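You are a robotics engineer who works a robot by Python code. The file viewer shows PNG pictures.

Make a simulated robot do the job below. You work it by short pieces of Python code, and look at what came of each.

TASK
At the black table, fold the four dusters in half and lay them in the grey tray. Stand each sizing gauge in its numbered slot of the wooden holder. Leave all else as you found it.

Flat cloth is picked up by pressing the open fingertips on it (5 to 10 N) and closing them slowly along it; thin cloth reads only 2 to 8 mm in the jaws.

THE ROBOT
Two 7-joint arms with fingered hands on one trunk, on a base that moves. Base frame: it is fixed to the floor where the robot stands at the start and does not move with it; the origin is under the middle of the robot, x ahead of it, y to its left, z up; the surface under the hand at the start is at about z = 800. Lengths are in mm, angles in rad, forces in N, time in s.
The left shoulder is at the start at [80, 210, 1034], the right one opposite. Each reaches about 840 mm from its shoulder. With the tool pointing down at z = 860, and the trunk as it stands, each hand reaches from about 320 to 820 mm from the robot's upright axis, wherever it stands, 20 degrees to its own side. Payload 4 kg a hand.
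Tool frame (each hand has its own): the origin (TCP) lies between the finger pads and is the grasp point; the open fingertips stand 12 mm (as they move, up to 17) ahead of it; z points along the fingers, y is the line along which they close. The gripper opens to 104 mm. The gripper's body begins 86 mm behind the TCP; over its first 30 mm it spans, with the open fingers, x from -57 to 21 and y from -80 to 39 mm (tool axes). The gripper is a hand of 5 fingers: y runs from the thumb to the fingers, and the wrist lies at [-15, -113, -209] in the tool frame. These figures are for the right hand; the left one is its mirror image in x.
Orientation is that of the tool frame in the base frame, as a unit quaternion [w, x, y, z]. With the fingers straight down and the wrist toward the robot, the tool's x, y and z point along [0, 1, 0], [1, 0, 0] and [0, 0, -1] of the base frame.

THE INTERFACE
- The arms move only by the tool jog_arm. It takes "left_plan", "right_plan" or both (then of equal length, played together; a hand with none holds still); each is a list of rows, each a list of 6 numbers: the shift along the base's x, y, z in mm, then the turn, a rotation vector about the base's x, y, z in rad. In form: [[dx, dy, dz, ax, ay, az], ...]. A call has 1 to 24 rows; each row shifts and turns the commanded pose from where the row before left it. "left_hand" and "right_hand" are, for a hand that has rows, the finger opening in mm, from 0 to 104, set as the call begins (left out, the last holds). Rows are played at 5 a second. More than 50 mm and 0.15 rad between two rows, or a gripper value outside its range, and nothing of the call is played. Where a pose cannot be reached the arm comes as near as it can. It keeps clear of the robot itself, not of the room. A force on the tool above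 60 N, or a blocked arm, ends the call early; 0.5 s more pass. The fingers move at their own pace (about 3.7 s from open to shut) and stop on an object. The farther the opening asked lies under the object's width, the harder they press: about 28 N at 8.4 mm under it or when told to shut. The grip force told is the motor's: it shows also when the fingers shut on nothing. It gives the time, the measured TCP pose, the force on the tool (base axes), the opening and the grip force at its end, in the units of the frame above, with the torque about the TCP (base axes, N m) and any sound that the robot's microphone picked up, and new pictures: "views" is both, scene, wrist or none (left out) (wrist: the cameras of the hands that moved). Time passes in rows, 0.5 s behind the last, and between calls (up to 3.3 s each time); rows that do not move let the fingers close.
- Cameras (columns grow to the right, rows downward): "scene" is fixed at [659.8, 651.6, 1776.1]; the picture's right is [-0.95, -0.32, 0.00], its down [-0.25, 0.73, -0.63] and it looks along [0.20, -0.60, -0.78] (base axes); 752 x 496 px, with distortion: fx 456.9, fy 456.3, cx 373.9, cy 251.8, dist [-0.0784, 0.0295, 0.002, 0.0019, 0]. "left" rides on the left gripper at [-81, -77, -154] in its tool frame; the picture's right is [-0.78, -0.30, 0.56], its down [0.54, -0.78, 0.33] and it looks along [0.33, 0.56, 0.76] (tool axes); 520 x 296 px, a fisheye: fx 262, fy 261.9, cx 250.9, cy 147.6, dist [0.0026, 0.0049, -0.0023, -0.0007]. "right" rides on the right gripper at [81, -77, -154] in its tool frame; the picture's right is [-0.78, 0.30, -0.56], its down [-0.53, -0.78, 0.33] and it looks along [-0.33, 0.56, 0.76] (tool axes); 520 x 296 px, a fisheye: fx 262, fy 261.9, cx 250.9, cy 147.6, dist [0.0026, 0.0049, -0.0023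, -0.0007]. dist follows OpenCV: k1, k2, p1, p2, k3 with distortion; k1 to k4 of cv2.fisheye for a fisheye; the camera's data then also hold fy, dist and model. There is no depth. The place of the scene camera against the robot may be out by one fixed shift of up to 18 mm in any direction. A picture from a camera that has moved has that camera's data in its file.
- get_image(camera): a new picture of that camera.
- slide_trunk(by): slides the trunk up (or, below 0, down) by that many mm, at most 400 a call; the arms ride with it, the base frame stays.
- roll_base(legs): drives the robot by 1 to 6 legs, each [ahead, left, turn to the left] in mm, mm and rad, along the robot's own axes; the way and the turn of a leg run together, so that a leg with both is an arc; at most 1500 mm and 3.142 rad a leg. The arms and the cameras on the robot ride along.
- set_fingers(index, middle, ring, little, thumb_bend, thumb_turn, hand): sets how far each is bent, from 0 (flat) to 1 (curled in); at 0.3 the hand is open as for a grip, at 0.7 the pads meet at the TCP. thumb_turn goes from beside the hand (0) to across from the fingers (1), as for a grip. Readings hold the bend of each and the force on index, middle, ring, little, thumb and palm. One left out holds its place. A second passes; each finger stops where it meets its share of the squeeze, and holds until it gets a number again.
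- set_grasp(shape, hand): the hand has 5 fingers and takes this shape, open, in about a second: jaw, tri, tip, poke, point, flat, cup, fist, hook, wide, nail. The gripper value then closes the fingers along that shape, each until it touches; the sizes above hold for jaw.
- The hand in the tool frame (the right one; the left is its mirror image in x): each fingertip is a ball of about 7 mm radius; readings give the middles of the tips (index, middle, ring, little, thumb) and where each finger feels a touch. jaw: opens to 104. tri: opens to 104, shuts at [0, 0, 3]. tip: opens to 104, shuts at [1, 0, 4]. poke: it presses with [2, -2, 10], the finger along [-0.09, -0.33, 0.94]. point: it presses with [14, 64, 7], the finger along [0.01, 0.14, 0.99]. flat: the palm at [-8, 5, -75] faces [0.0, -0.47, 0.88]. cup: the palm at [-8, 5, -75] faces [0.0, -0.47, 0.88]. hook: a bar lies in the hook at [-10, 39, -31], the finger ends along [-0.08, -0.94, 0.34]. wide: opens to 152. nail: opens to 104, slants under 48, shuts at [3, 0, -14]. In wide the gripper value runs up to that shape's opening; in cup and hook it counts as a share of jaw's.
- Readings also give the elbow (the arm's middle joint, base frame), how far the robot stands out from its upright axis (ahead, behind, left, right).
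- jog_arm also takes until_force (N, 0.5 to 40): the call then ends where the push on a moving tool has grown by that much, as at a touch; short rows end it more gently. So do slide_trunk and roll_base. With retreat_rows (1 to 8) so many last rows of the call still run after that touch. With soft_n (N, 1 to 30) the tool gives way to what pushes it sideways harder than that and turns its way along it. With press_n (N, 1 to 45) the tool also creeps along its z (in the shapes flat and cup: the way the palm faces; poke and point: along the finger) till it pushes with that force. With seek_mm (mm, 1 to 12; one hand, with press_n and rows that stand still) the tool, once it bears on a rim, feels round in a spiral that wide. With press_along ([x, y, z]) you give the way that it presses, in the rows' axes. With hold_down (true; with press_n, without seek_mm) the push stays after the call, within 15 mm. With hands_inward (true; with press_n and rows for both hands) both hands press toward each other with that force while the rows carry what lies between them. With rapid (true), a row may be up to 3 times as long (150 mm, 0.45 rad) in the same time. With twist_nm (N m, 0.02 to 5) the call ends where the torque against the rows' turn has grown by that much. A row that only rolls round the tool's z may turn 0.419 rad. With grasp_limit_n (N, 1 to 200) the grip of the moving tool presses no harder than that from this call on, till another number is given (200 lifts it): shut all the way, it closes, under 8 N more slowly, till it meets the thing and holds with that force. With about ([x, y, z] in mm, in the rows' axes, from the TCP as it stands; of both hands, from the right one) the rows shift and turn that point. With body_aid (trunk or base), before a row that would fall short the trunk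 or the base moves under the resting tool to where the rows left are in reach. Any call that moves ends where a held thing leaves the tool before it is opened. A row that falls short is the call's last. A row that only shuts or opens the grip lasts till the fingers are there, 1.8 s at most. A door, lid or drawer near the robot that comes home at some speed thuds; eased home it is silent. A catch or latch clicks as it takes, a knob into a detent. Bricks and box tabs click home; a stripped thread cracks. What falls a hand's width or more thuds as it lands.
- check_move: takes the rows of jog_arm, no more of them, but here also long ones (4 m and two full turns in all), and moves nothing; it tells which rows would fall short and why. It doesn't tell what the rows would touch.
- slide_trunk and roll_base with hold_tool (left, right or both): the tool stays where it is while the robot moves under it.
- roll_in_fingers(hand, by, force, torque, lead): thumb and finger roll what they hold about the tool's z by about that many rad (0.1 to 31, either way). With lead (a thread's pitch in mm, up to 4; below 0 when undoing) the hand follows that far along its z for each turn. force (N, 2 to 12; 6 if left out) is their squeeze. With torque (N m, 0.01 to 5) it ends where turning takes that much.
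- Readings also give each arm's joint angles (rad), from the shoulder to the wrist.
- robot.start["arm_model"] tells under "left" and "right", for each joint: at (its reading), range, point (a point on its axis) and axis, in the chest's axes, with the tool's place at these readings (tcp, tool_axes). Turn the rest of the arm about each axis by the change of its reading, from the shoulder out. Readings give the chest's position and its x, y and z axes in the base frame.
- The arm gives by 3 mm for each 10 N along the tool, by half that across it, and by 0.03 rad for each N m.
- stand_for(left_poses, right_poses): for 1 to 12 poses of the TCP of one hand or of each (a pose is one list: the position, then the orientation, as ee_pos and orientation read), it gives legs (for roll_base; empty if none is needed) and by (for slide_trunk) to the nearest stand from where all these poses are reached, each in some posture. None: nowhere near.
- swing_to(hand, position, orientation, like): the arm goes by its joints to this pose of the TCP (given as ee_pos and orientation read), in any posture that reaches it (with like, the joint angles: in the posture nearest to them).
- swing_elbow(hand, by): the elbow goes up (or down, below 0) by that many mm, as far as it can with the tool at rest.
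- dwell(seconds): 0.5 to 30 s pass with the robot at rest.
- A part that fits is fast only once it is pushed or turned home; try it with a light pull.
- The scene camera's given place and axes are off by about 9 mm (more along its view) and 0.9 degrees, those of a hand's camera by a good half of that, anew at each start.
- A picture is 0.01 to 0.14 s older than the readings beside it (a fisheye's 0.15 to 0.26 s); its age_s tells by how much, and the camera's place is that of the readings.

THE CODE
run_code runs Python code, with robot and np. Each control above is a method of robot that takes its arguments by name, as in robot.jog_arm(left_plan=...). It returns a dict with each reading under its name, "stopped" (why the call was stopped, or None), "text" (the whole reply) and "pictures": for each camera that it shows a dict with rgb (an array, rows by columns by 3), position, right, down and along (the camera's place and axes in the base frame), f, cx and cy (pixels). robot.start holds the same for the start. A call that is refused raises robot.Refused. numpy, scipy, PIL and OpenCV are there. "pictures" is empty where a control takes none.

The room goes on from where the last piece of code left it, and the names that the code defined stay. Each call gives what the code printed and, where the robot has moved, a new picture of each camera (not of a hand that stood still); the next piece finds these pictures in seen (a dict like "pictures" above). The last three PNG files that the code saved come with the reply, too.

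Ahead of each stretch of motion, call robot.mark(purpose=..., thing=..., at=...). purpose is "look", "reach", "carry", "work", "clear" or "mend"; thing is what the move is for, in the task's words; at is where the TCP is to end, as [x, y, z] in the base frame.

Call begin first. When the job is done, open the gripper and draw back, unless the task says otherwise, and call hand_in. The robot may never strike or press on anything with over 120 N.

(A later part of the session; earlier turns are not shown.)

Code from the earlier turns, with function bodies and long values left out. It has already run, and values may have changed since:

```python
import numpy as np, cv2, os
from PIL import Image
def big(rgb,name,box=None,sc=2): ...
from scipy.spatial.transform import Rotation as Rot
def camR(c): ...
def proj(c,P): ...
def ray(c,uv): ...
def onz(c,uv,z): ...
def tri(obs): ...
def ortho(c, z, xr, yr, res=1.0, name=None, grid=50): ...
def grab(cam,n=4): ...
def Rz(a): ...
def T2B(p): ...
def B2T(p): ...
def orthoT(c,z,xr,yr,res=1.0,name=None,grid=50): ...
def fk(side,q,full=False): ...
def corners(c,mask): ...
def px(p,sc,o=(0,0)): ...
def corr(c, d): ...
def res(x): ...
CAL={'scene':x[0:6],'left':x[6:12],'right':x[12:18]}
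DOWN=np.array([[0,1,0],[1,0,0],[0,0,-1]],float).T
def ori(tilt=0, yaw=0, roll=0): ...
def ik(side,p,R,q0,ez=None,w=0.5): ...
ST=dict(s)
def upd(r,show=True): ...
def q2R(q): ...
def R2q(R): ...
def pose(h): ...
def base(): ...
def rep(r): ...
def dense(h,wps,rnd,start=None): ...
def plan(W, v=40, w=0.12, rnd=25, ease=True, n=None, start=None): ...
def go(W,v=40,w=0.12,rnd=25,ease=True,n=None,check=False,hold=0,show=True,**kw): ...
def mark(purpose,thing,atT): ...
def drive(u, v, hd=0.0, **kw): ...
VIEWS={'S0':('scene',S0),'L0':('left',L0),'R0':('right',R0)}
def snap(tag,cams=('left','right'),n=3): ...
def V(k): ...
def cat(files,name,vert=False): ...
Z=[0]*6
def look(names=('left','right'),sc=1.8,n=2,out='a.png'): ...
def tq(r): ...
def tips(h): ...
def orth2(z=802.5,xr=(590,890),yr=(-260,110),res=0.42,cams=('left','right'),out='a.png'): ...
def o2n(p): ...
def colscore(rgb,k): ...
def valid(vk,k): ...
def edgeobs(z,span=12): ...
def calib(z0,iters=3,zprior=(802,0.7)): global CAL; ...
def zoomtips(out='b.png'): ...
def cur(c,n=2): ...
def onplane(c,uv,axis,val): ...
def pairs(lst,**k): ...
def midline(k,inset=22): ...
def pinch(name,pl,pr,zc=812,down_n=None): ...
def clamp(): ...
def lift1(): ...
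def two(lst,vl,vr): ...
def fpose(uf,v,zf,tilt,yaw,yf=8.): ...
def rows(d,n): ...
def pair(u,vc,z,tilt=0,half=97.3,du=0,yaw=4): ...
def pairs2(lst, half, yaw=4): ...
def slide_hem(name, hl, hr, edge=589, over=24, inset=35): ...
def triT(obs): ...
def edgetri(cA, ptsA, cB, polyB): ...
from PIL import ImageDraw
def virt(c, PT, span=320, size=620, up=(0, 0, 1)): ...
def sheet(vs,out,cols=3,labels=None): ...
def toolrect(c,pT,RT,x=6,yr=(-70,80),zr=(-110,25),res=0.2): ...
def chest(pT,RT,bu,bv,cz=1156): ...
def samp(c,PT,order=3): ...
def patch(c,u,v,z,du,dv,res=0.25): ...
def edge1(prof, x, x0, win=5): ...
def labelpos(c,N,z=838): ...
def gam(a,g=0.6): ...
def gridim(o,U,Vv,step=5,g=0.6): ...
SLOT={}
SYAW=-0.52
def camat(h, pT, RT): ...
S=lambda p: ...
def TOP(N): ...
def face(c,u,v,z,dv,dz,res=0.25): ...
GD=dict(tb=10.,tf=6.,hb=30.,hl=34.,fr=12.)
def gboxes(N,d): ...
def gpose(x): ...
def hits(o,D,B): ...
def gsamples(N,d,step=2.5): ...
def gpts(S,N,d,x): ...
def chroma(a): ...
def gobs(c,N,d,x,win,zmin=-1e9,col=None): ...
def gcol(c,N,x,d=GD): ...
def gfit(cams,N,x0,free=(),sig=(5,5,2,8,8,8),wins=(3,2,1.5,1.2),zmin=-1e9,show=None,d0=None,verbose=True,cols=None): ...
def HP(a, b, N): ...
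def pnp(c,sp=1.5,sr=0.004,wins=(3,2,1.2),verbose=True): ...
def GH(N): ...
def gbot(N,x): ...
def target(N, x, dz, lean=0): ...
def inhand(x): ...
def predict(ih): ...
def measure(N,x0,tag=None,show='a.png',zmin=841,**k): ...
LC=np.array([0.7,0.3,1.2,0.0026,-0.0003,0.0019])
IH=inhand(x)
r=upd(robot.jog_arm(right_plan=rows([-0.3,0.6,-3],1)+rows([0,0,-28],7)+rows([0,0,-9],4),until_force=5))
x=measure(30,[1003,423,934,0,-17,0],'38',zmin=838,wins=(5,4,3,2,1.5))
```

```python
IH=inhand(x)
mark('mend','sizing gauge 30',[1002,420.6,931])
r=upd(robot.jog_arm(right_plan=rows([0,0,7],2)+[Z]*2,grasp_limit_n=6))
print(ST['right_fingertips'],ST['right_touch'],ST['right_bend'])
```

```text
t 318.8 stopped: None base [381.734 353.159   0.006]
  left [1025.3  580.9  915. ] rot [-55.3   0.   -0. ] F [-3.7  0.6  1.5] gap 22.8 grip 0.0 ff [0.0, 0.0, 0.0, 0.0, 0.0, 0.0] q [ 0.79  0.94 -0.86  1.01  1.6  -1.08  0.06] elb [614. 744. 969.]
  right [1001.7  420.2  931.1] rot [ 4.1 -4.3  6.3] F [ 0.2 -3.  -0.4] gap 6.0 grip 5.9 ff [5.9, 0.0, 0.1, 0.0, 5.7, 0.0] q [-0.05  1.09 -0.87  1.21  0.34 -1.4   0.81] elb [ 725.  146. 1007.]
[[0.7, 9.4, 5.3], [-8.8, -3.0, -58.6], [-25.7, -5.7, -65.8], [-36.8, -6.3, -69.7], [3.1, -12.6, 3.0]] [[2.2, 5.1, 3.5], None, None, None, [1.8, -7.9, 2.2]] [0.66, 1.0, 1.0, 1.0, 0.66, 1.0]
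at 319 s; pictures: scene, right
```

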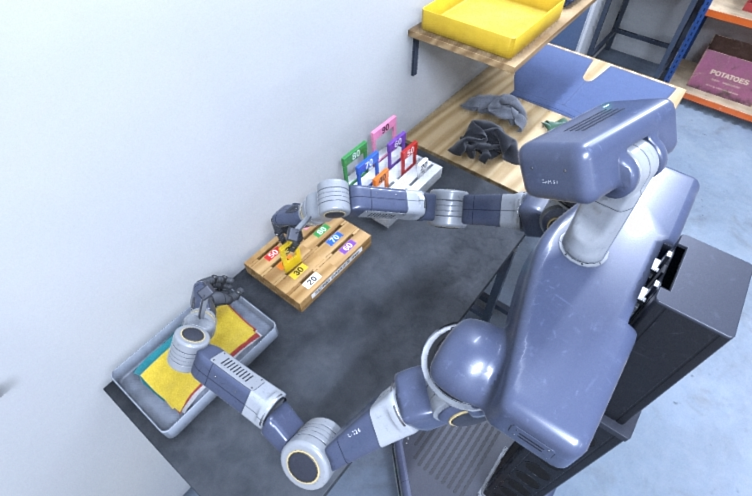

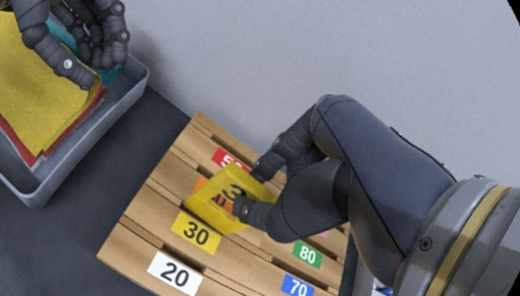

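```python
def best(N,x0,tag=None,show='a.png',yaws=(0,-6,6,12),zmin=841):
    a,b=grab('right',6),grab('left',6)
    if tag: VIEWS['R'+tag]=('right',a); VIEWS['L'+tag]=('left',b)
    cr,_=pnp(corr(a,CAL['right']),verbose=False); cl,_=pnp(corr(corr(b,CAL['left']),LC),sp=.7,sr=.003,verbose=False); cams=[cr,cl]; R=[]
    for dy in yaws:
        try:
            x,_=gfit(cams,N,np.array(x0)+[0,0,0,0,dy,0],wins=(5,3.5,2,1.2),zmin=zmin,verbose=False)
            R.append((sum(len(gobs(c,N,GD,x,0.6,zmin,gcol(c,N,x))[0]) for c in cams),x))
        except Exception as e: print('fit failed',dy,e)
    print([(n,round(x[4],1)) for n,x in R]); x=max(R,key=lambda r:r[0])[1]
    x,_=gfit(cams,N,x,wins=(1.5,1.2),zmin=zmin,show=show); print('foot (left, mid, right) from the slot:',gbot(N,x).tolist()); return x
x=best(30,predict(IH),'39')
```

```text
[(185, np.float64(-4.9)), (188, np.float64(-4.9)), (185, np.float64(-4.9)), (186, np.float64(-4.9))]
30 n [114, 108] res 0.21 x [1001.1  420.1  939.6   -0.7   -4.9    0.5] sd [0.2 0.2 0.3 0.1 0.2 0.2] {}
foot (left, mid, right) from the slot: [[1.1, 27.3, 6.1], [-1.0, 0.6, 5.9], [-3.0, -26.1, 5.7]]
at 319 s; pictures: a.png
```

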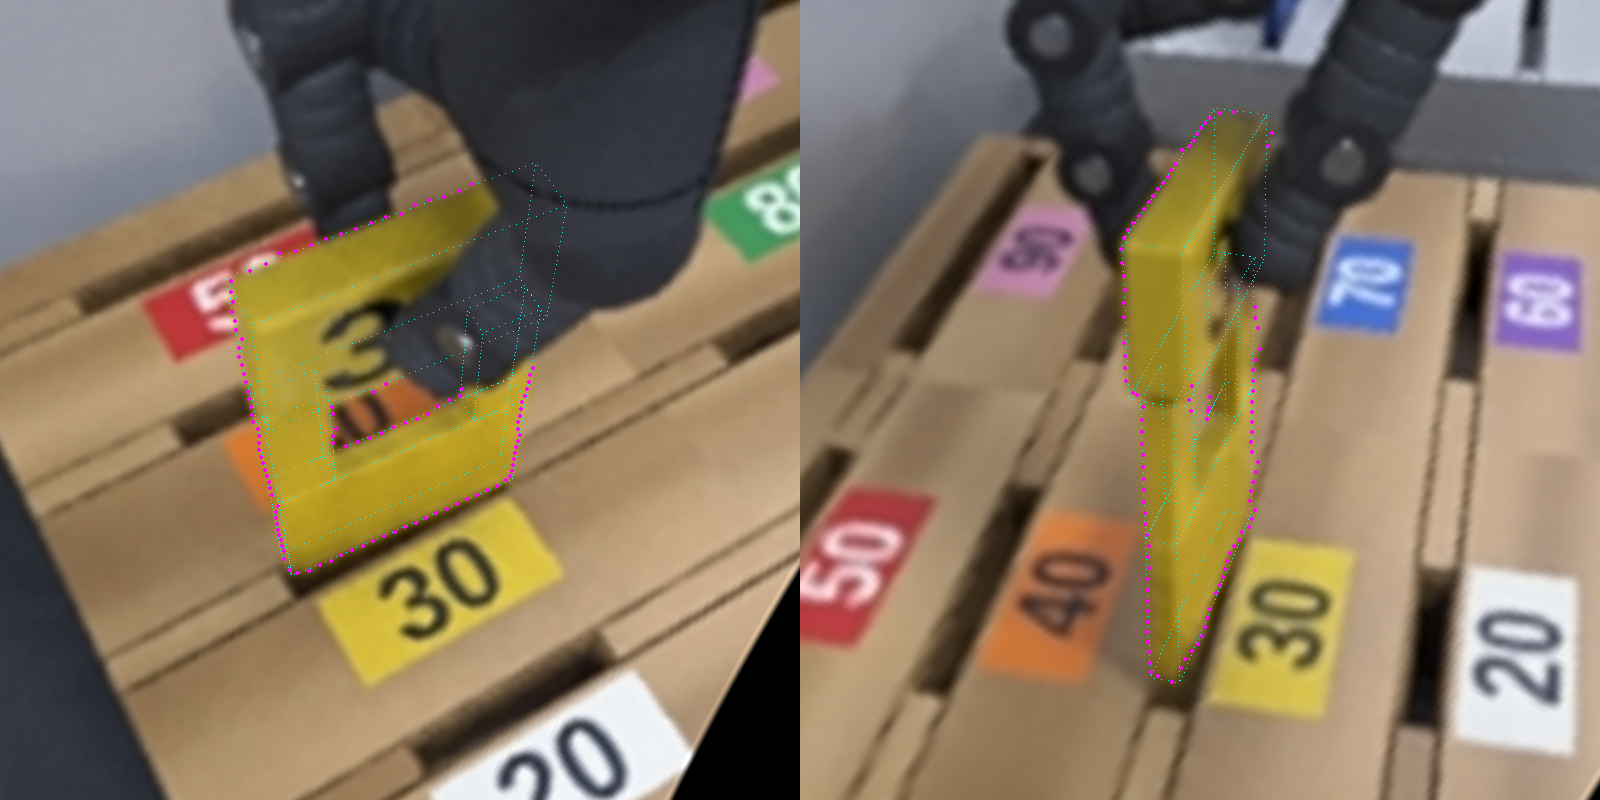

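```python
IH=inhand(x)
P,Q=target(30,x,3); print(np.round(P,1),np.round(np.degrees(Rot.from_matrix(Q@DOWN.T).as_rotvec()),1))
r=go({'right':[(P,Q)]},n=3,hold=1)
print(ST['right_fingertips'][0],ST['right_fingertips'][4])
```

```text
[1001.7  420.4  928.2] [ 3.8 -4.7 10.8]
t 319.8 stopped: None base [381.734 353.159   0.008]
  left [1025.2  581.   915.1] rot [-55.3   0.   -0. ] F [-3.9  0.4  1.4] gap 22.8 grip 0.1 ff [0.0, 0.0, 0.0, 0.0, 0.0, 0.1] q [ 0.79  0.94 -0.86  1.01  1.6  -1.08  0.06] elb [614. 744. 969.]
  right [1002.   420.8  927.7] rot [ 3.7 -4.7 10.6] F [-1.3 -0.4 -0.5] gap 4.5 grip 6.3 ff [5.6, 0.1, 0.1, 0.1, 5.6, 0.1] q [-0.04  1.08 -0.88  1.22  0.37 -1.35  0.73] elb [ 723.  140. 1004.]
[0.7, 9.4, 5.3] [1.4, -14.4, 2.8]
at 320 s; pictures: scene, right
```

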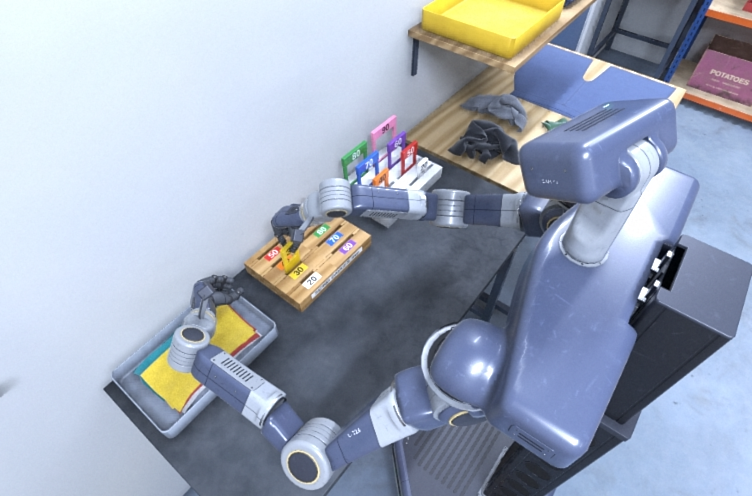

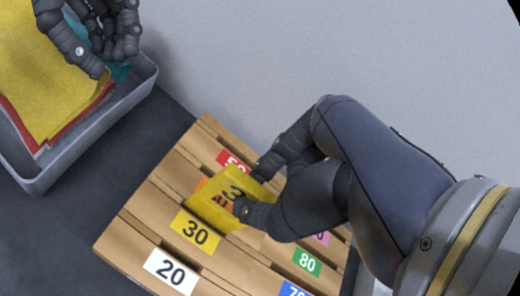

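```python
x=best(30,predict(IH),'40',yaws=(0,-5,5))
cr,_=pnp(V('R40')); cl,_=pnp(corr(V('L40'),LC),sp=.7,sr=.003)
ims=[]
for c in(cr,cl):
    v=virt(c,SLOT[30],75,800); I=Image.fromarray(gam(v['rgb'],.75)); D=ImageDraw.Draw(I)
    for hw,hl_,col in((4.35,29,(0,255,0)),):
        q=proj(v,T2B(np.array([HP(a,b,30) for a,b in((hw,hl_),(hw,-hl_),(-hw,-hl_),(-hw,hl_),(hw,hl_))]))); D.line([tuple(a) for a in q],fill=col)
    ims.append(np.array(I))
sheet(ims,'b.png',2)
c=pnp(V('L31'))[0]; print(B2T(c['position']))
o,ok,U,Vv=patch(c,SLOT[20][0],SLOT[20][1],840.2,8,30,0.1)
lin=((o/255.)**2.2).mean(2)
print(np.c_[U-SLOT[20][0],lin[:,(np.abs(Vv-SLOT[20][1]+5)<10)].mean(1)*100,lin[:,(Vv<SLOT[20][1]-27)].mean(1)*100][::4].round(1).T)
print(np.c_[Vv-SLOT[20][1],lin[np.abs(U-SLOT[20][0])<1.5].mean(0)*100][np.abs(np.abs(Vv-SLOT[20][1])-22)<6][::5].round(1).T)
```

```text
[(181, np.float64(1.1)), (182, np.float64(1.1)), (182, np.float64(1.1))]
30 n [107, 107] res 0.2 x [1000.8  420.1  935.5    1.     1.2    0.2] sd [0.2 0.2 0.3 0.1 0.2 0.2] {}
foot (left, mid, right) from the slot: [[0.6, 27.0, 1.9], [1.3, 0.2, 1.8], [2.1, -26.6, 1.7]]
pnp {20: 23, 30: 25, 40: 7, 50: 10, 70: 5, 80: 23, 90: 15} res 0.1 [0.1 1.7 1.3] [0.0011 0.0041 0.0045] slots seen off by {20: [-0.3, 1.2], 50: [0.1, 1.9], 60: [0.4, 0.2], 90: [0.8, 1.3]}
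pnp {20: 9, 30: 4, 40: 13, 50: 11, 60: 3, 70: 12, 90: 19} res 0.11 [ 0.3  0.1 -0. ] [ 0.0006 -0.0005 -0.0005] slots seen off by {20: [-0.1, 0.3], 50: [-0.2, 0.2], 60: [-0.2, 0.4], 90: [-0.3, 0.3]}
pnp {20: 11, 30: 27, 40: 27, 50: 24, 70: 7, 80: 27, 90: 27} res 0.09 [-0.7  0.9  0.7] [ 0.0025  0.0013 -0.0009] slots seen off by {20: [-0.3, -0.8], 50: [-0.1, -0.6], 60: [-0.1, -0.9], 90: [-0.1, -0.6]}
[ 960.34897842  410.54262747 1054.21201535]
code134:12: RuntimeWarning: invalid value encountered in power
  lin=((o/255.)**2.2).mean(2)
[[ 8.   7.6  7.2  6.8  6.4  6.   5.6  5.2  4.8  4.4  4.   3.6  3.2  2.8
   2.4  2.   1.6  1.2  0.8  0.4 -0.  -0.4 -0.8 -1.2 -1.6 -2.  -2.4 -2.8
  -3.2 -3.6 -4.  -4.4 -4.8 -5.2 -5.6 -6.  -6.4 -6.8 -7.2 -7.6 -8. ]
 [28.5 28.6 28.6 28.7 29.  28.8 27.3 24.2 20.8 17.7 13.4  7.4  2.8  0.8
   nan  nan  0.4  0.4  0.3  0.3  0.3  0.3  0.2  0.2  0.4  1.1  2.5  4.1
   4.5  4.   3.8  5.4 10.4 18.5 25.1 28.3 32.7 43.  57.3 68.2 72.2]
 [30.1 30.  30.  30.2 30.8 31.5 30.6 24.5 14.   6.9  6.4 11.8 21.1 27.7
  29.7 29.6 29.5 29.7 30.1 30.5 30.6 30.7 30.7 30.9 31.  31.3 31.8 32.3
  29.9 20.8  9.5  4.1  5.1 13.  24.5 30.4 30.7 29.8 29.4 29.3 29.2]]
[[ 28.   27.5  27.   26.5  26.   25.5  25.   24.5  24.   23.5  23.   22.5
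   22.   21.5  21.   20.5  20.   19.5  19.   18.5  18.   17.5  17.   16.5
  -16.  -16.5 -17.  -17.5 -18.  -18.5 -19.  -19.5 -20.  -20.5 -21.  -21.5
  -22.  -22.5 -23.  -23.5 -24.  -24.5 -25.  -25.5 -26.  -26.5 -27.  -27.5]
 [ 16.   16.   16.   16.   16.2  16.4  15.6  12.4   7.2   3.3   2.    1.8
    1.8   1.7   1.6   1.6   1.7   1.6   1.5   1.1   0.7   0.6   0.5   0.6
    0.    0.    0.    0.    0.    0.    0.    nan   0.1   0.8   2.9   5.8
    8.    9.1  10.   13.7  21.8  29.1  31.2  30.8  30.4  30.2  30.1  30.1]]
at 320 s; pictures: a.png, b.png
```

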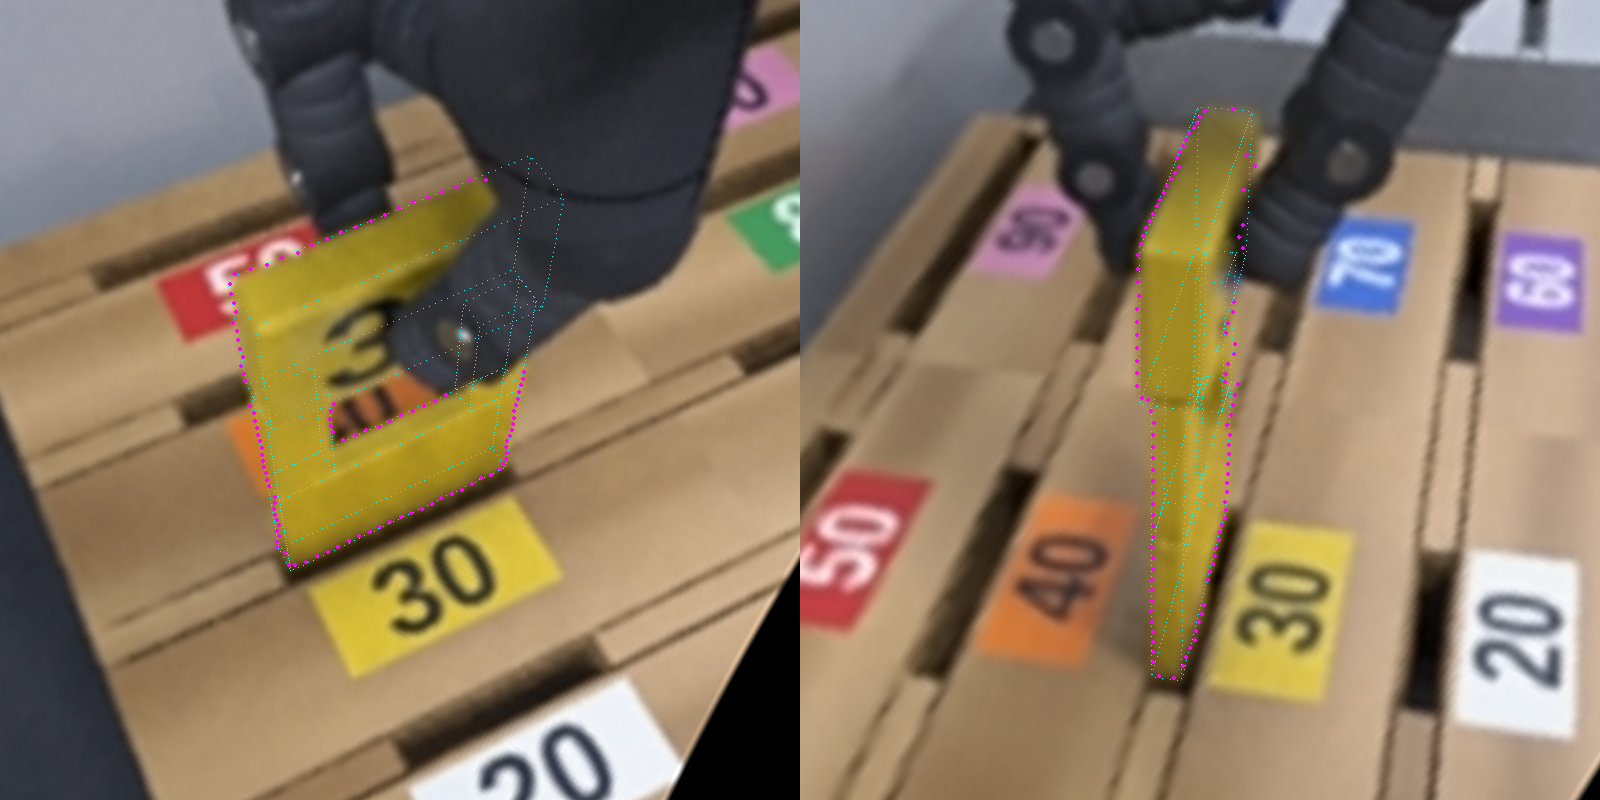

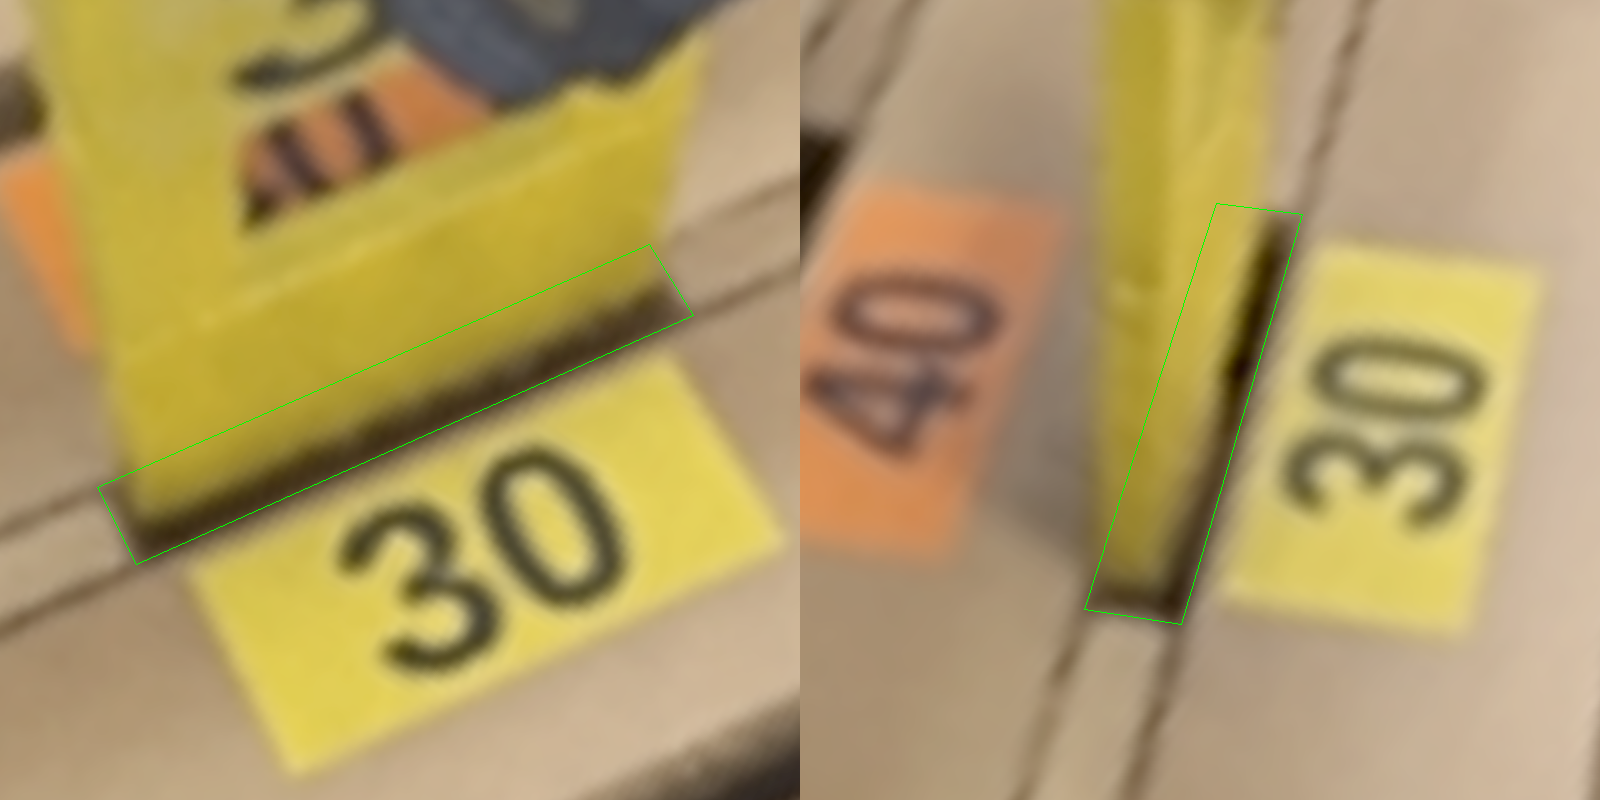

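```python
def relrow(Pa,Qa,Pb,Qb): return [float(a) for a in np.r_[T2B(np.array(Pb)-Pa),T2B(Rot.from_matrix(Qb@Qa.T).as_rotvec())]]
IH=inhand(x); P0,Q0=pose('right'); P,Q=target(30,x,1.8)
r=upd(robot.jog_arm(right_plan=[relrow(P0,Q0,P,Q),Z]+rows([0,0,-7],3),until_force=5))
print(ST['right_fingertips'][0],ST['right_fingertips'][4])
```

```text
t 321.5 stopped: stopped in row 5 (right hand): the force on the tool changed by as much as was asked; the commanded pose now lies on the row's line, as far along as the tool got base [381.734 353.159   0.006]
  left [1025.2  580.9  915.1] rot [-55.3   0.   -0. ] F [-4.3  1.1  2.1] gap 22.8 grip 0.1 ff [0.0, 0.0, 0.0, 0.1, 0.1, 0.0] q [ 0.79  0.94 -0.86  1.01  1.6  -1.08  0.06] elb [614. 744. 969.]
  right [1002.3  421.6  925.1] rot [ 3.5 -3.4  8.8] F [-0.6 -1.7  1.4] gap 4.2 grip 5.7 ff [5.8, 0.1, 0.0, 0.0, 6.0, 0.0] q [-0.06  1.09 -0.87  1.19  0.36 -1.38  0.75] elb [ 725.  146. 1006.]
[0.7, 9.4, 5.3] [1.4, -14.4, 2.8]
at 322 s; pictures: scene
```

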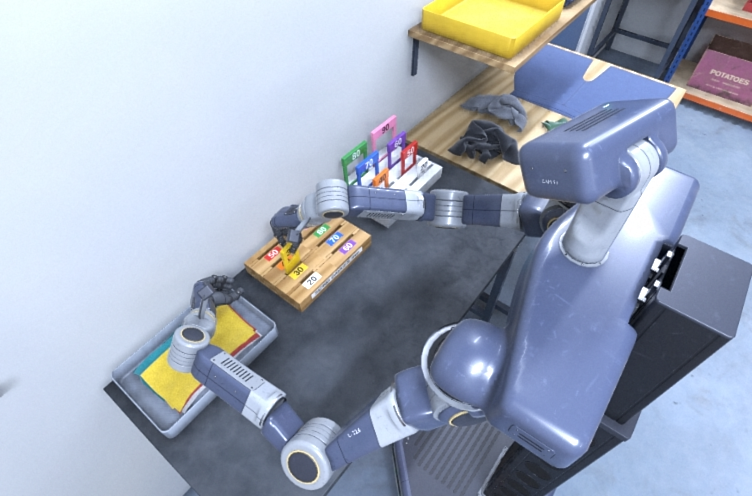

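```python
print(np.round(predict(IH),1)); x=best(30,predict(IH),'41',yaws=(0,-5,5))
```

```text
[1001.2  421.   932.9   -0.3   -0.7   -0. ]
[(159, np.float64(5.9)), (159, np.float64(5.9)), (159, np.float64(5.9))]
30 n [83, 96] res 0.2 x [1001.7  421.1  932.6    1.3    5.8   -1.7] sd [0.2 0.2 0.3 0.2 0.2 0.3] {}
foot (left, mid, right) from the slot: [[0.1, 24.9, -1.8], [3.0, -1.7, -1.0], [6.0, -28.3, -0.2]]
at 322 s; pictures: a.png
```

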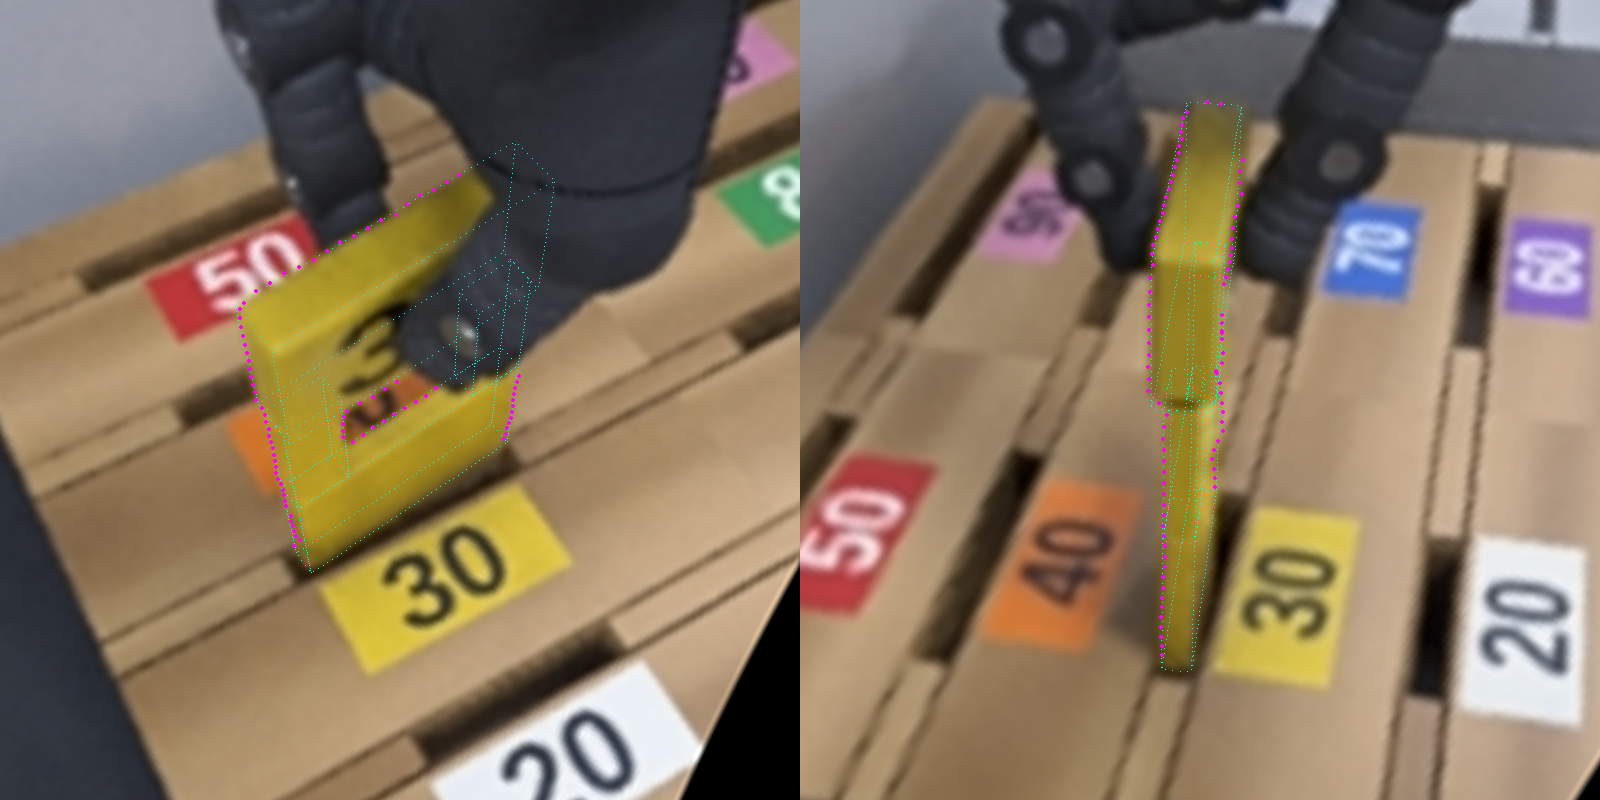

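```python
ks=['R33','R35','R36','R37','R38','R39','R40','R41']; ims=[]
for k in ks:
    I=Image.fromarray(gam(VIEWS[k][1]['rgb'][150:245,180:290],.55)).resize((460,397),Image.BICUBIC); D=ImageDraw.Draw(I)
    for a in range(0,460,46): D.line([(a,0),(a,397)],fill=(0,255,255))
    for a in range(0,397,46): D.line([(0,a),(460,a)],fill=(0,255,255))
    ims.append(np.array(I))
sheet(ims,'a.png',4,ks)
```

```text
at 322 s; pictures: a.png
```

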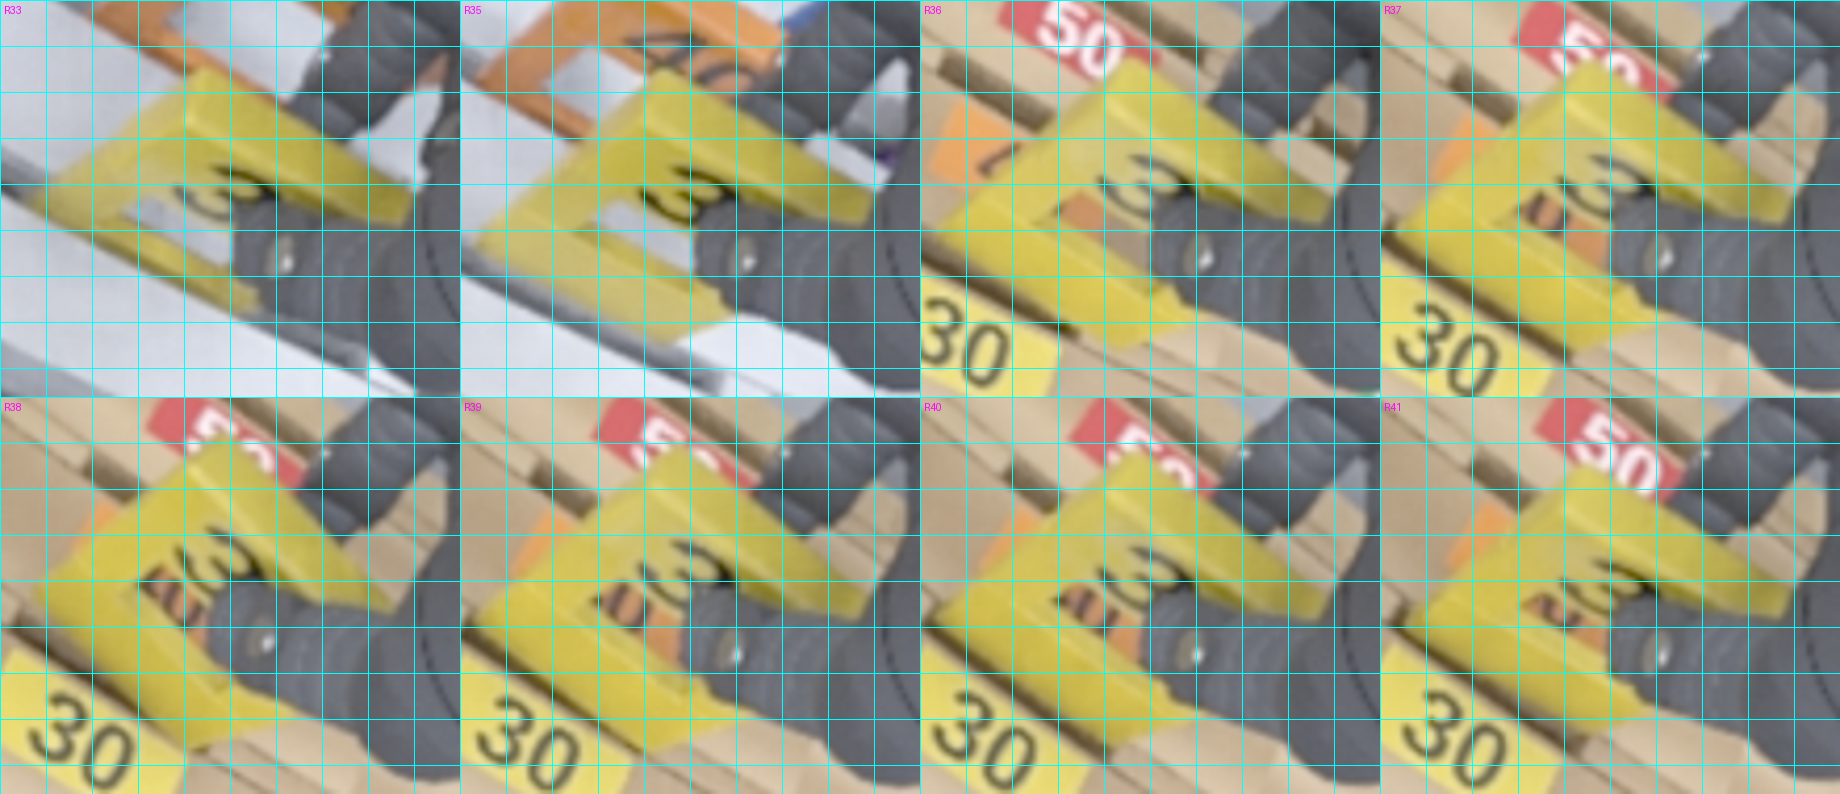

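```python
def gtool(N,ih,a,b,z,roll=0,lean=0,side=1,yaw=0):
    # tool pose with the gauge's lower corner (side=+1: left) at (a,b,z) from the slot's middle
    Rt=gpose([0,0,0,lean,SYAW+yaw,roll])[1]; c=HP(a,b,N)+[0,0,z]; pt=c-Rt@[0,side*(N/2+GD['fr']),-GH(N)]
    Q=Rt@ih[1].T; return pt-Q@ih[0],Q
def relplan(poses,ns):
    P0,Q0=pose('right'); out=[]
    for (P,Q),n in zip(poses,ns):
        out+=[[a/n for a in relrow(P0,Q0,P,Q)]]*n; P0,Q0=P,Q
    return out
IH=inhand(x)
r=upd(robot.jog_arm(right_plan=relplan([gtool(30,IH,-.2,25,-2,-7,0,1,3),gtool(30,IH,-.2,25,-3,-8),gtool(30,IH,-.2,25,-9,-7)],[2,2,3]),until_force=5))
print(ST['right_fingertips'][0],ST['right_fingertips'][4])
```

```text
t 323.2 stopped: None base [381.734 353.159   0.008]
  left [1025.3  580.8  915.1] rot [-55.1   0.    0.1] F [-4.5  0.8  2.2] gap 22.8 grip 0.2 ff [0.0, 0.0, 0.0, 0.1, 0.0, 0.1] q [ 0.79  0.94 -0.86  1.01  1.6  -1.08  0.06] elb [614. 744. 969.]
  right [1001.6  429.   918.9] rot [-2.1 -2.3  2.7] F [-0.8 -1.4  1.7] gap 6.3 grip 5.5 ff [5.5, 0.0, 0.0, 0.0, 5.4, 0.0] q [-0.16  1.14 -0.9   1.08  0.29 -1.47  0.86] elb [ 731.  173. 1021.]
[1.0, 8.6, 3.9] [-0.5, -14.1, 2.5]
at 323 s; pictures: scene, right
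```

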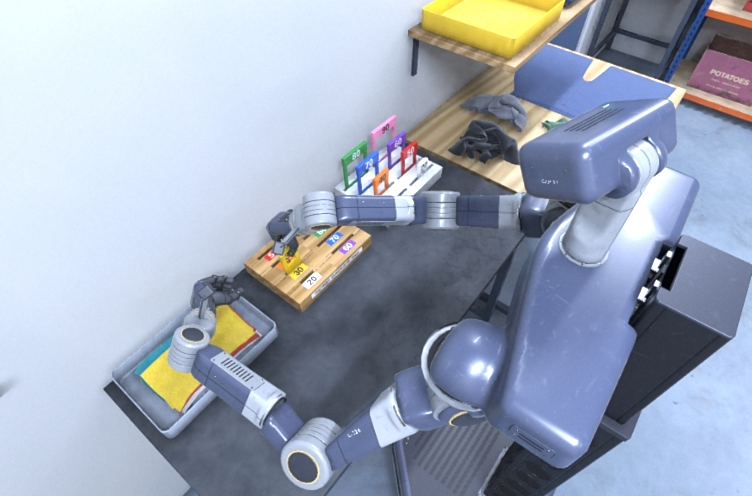

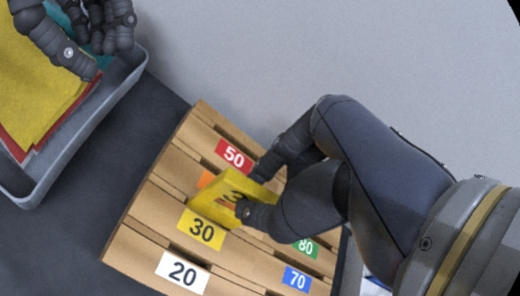

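```python
print(np.round(predict(IH),1)); x=best(30,predict(IH),'42',yaws=(0,-5,5))
```

```text
[1001.   429.3  926.5    0.2   -0.3   -7.1]
[(134, np.float64(2.3)), (134, np.float64(2.3)), (133, np.float64(2.3))]
30 n [75, 78] res 0.16 x [1000.7  429.6  929.    -0.1    2.3   -6.7] sd [0.2 0.2 0.4 0.2 0.3 0.3] {}
foot (left, mid, right) from the slot: [[-1.4, 24.9, -7.2], [-0.1, -1.7, -4.1], [1.2, -28.3, -1.0]]
at 323 s; pictures: a.png
```

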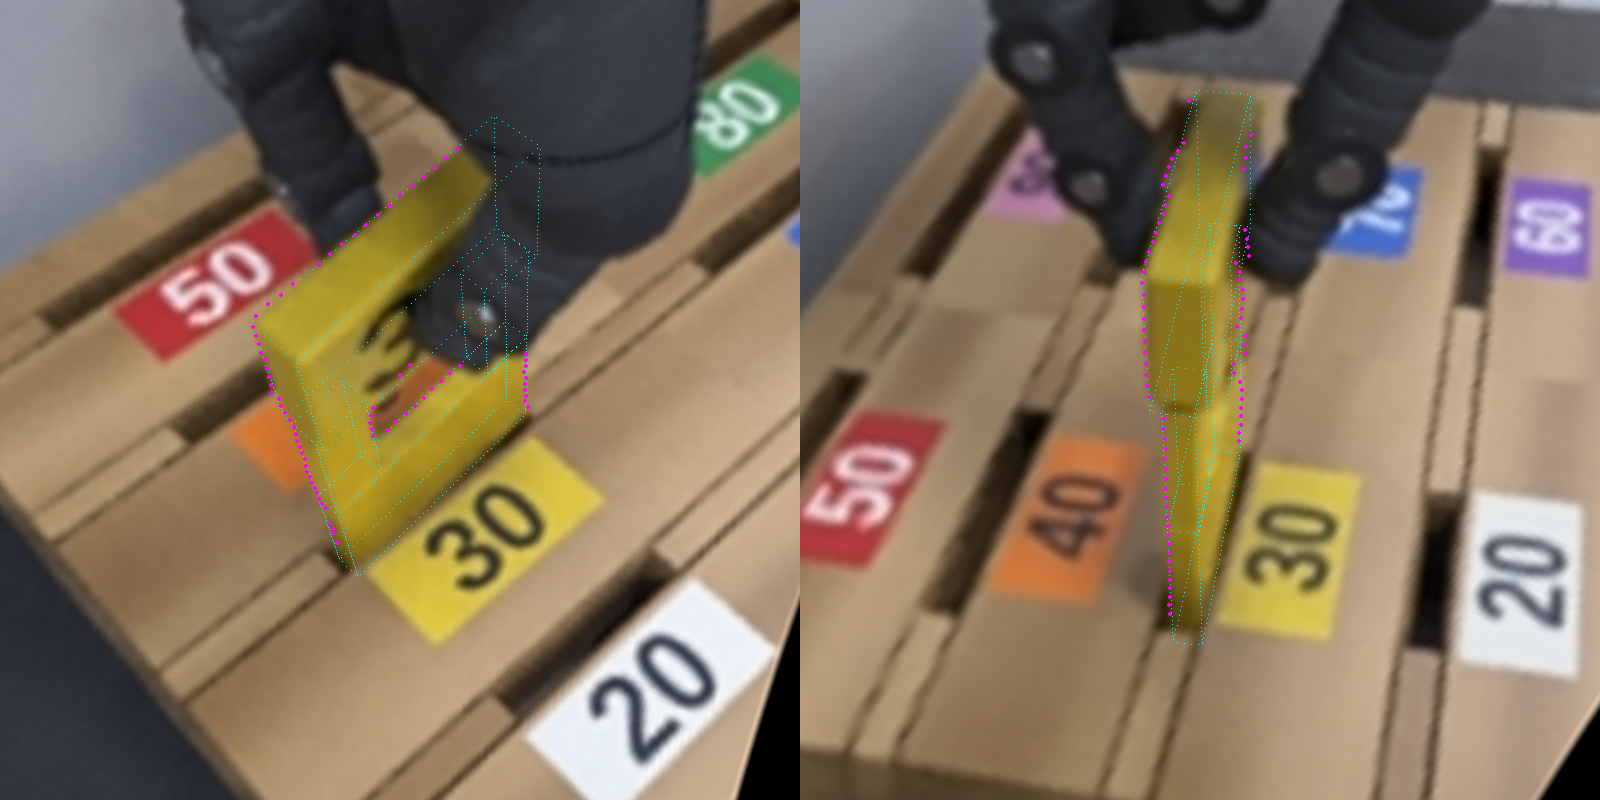

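```python
IH=inhand(x)
r=upd(robot.jog_arm(right_plan=relplan([gtool(30,IH,-.3,26.5,-7,-8.5,0,1,-1),gtool(30,IH,-.3,26.5,-14,-4,0,1,-.5),gtool(30,IH,-.2,27,-22,0),gtool(30,IH,-.2,27,-38,0)],[2,2,2,5]),until_force=5))
print(ST['right_fingertips'][0],ST['right_fingertips'][4])
```

```text
t 326.1 stopped: stopped in row 11 (right hand): the force on the tool changed by as much as was asked; the commanded pose now lies on the row's line, as far along as the tool got base [381.734 353.159   0.008]
  left [1025.3  580.8  915.2] rot [-55.1   0.    0.1] F [-3.9  1.   1.5] gap 22.8 grip 0.1 ff [0.1, 0.0, 0.0, 0.1, 0.0, 0.1] q [ 0.79  0.94 -0.86  1.01  1.6  -1.08  0.06] elb [614. 744. 969.]
  right [1001.9  421.2  893.3] rot [ 4.8 -2.5 -0.6] F [-0.1 -1.   1.2] gap 6.6 grip 5.9 ff [6.1, 0.0, 0.0, 0.0, 5.9, 0.0] q [-0.1   1.04 -0.87  1.15  0.26 -1.39  0.93] elb [717. 157. 993.]
[1.1, 8.5, 3.8] [-0.5, -14.1, 2.5]
at 326 s; pictures: scene, right
```

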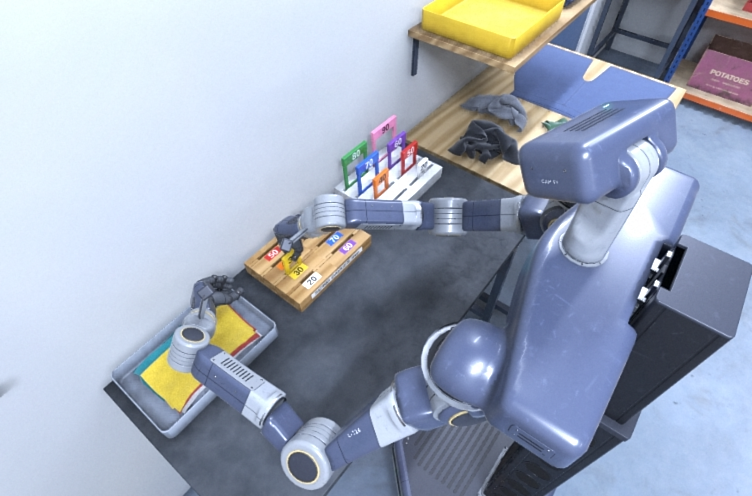

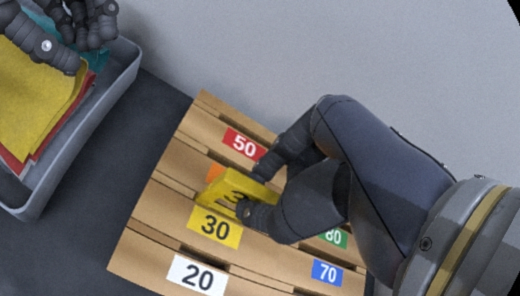

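```python
print(np.round(predict(IH),1)); x=best(30,predict(IH),'43',yaws=(0,-5,5),zmin=843)
```

```text
[1000.9  420.5  903.4    0.1   -0.8    0.2]
[(100, np.float64(0.0)), (100, np.float64(0.1)), (108, np.float64(0.0))]
30 n [56, 63] res 0.13 x [1001.   420.3  903.1   -0.7   -0.1    0.1] sd [0.2 0.2 0.4 0.2 0.3 0.5] {}
foot (left, mid, right) from the slot: [[-1.4, 26.9, -30.6], [-1.2, 0.1, -30.6], [-1.0, -26.7, -30.7]]
at 326 s; pictures: a.png
```

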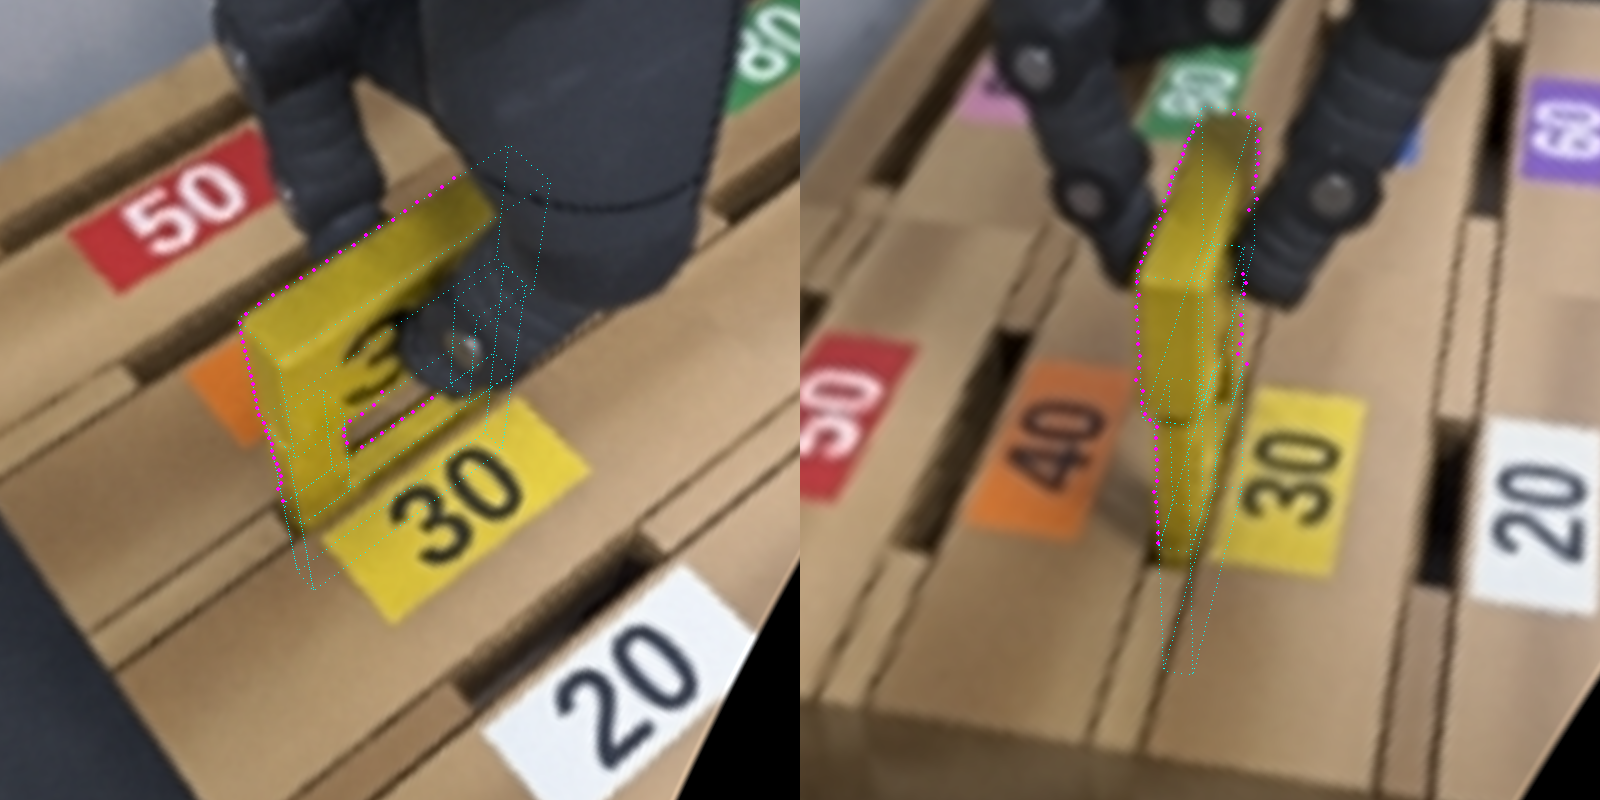

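```python
p,Rm=pose('right'); cl,_=pnp(corr(V('L43'),LC),sp=.7,sr=.003,verbose=False)
print(np.round(inhand(x)[0],1))
sheet([toolrect(cl,p,Rm,3),toolrect(V('R43'),p,Rm,10)],'a.png',2)
big(V('L43')['rgb'],'b.png',(300,60,520,260),5)
```

```text
[-0.1 -0.4 -9.8]
at 326 s; pictures: a.png, b.png
```

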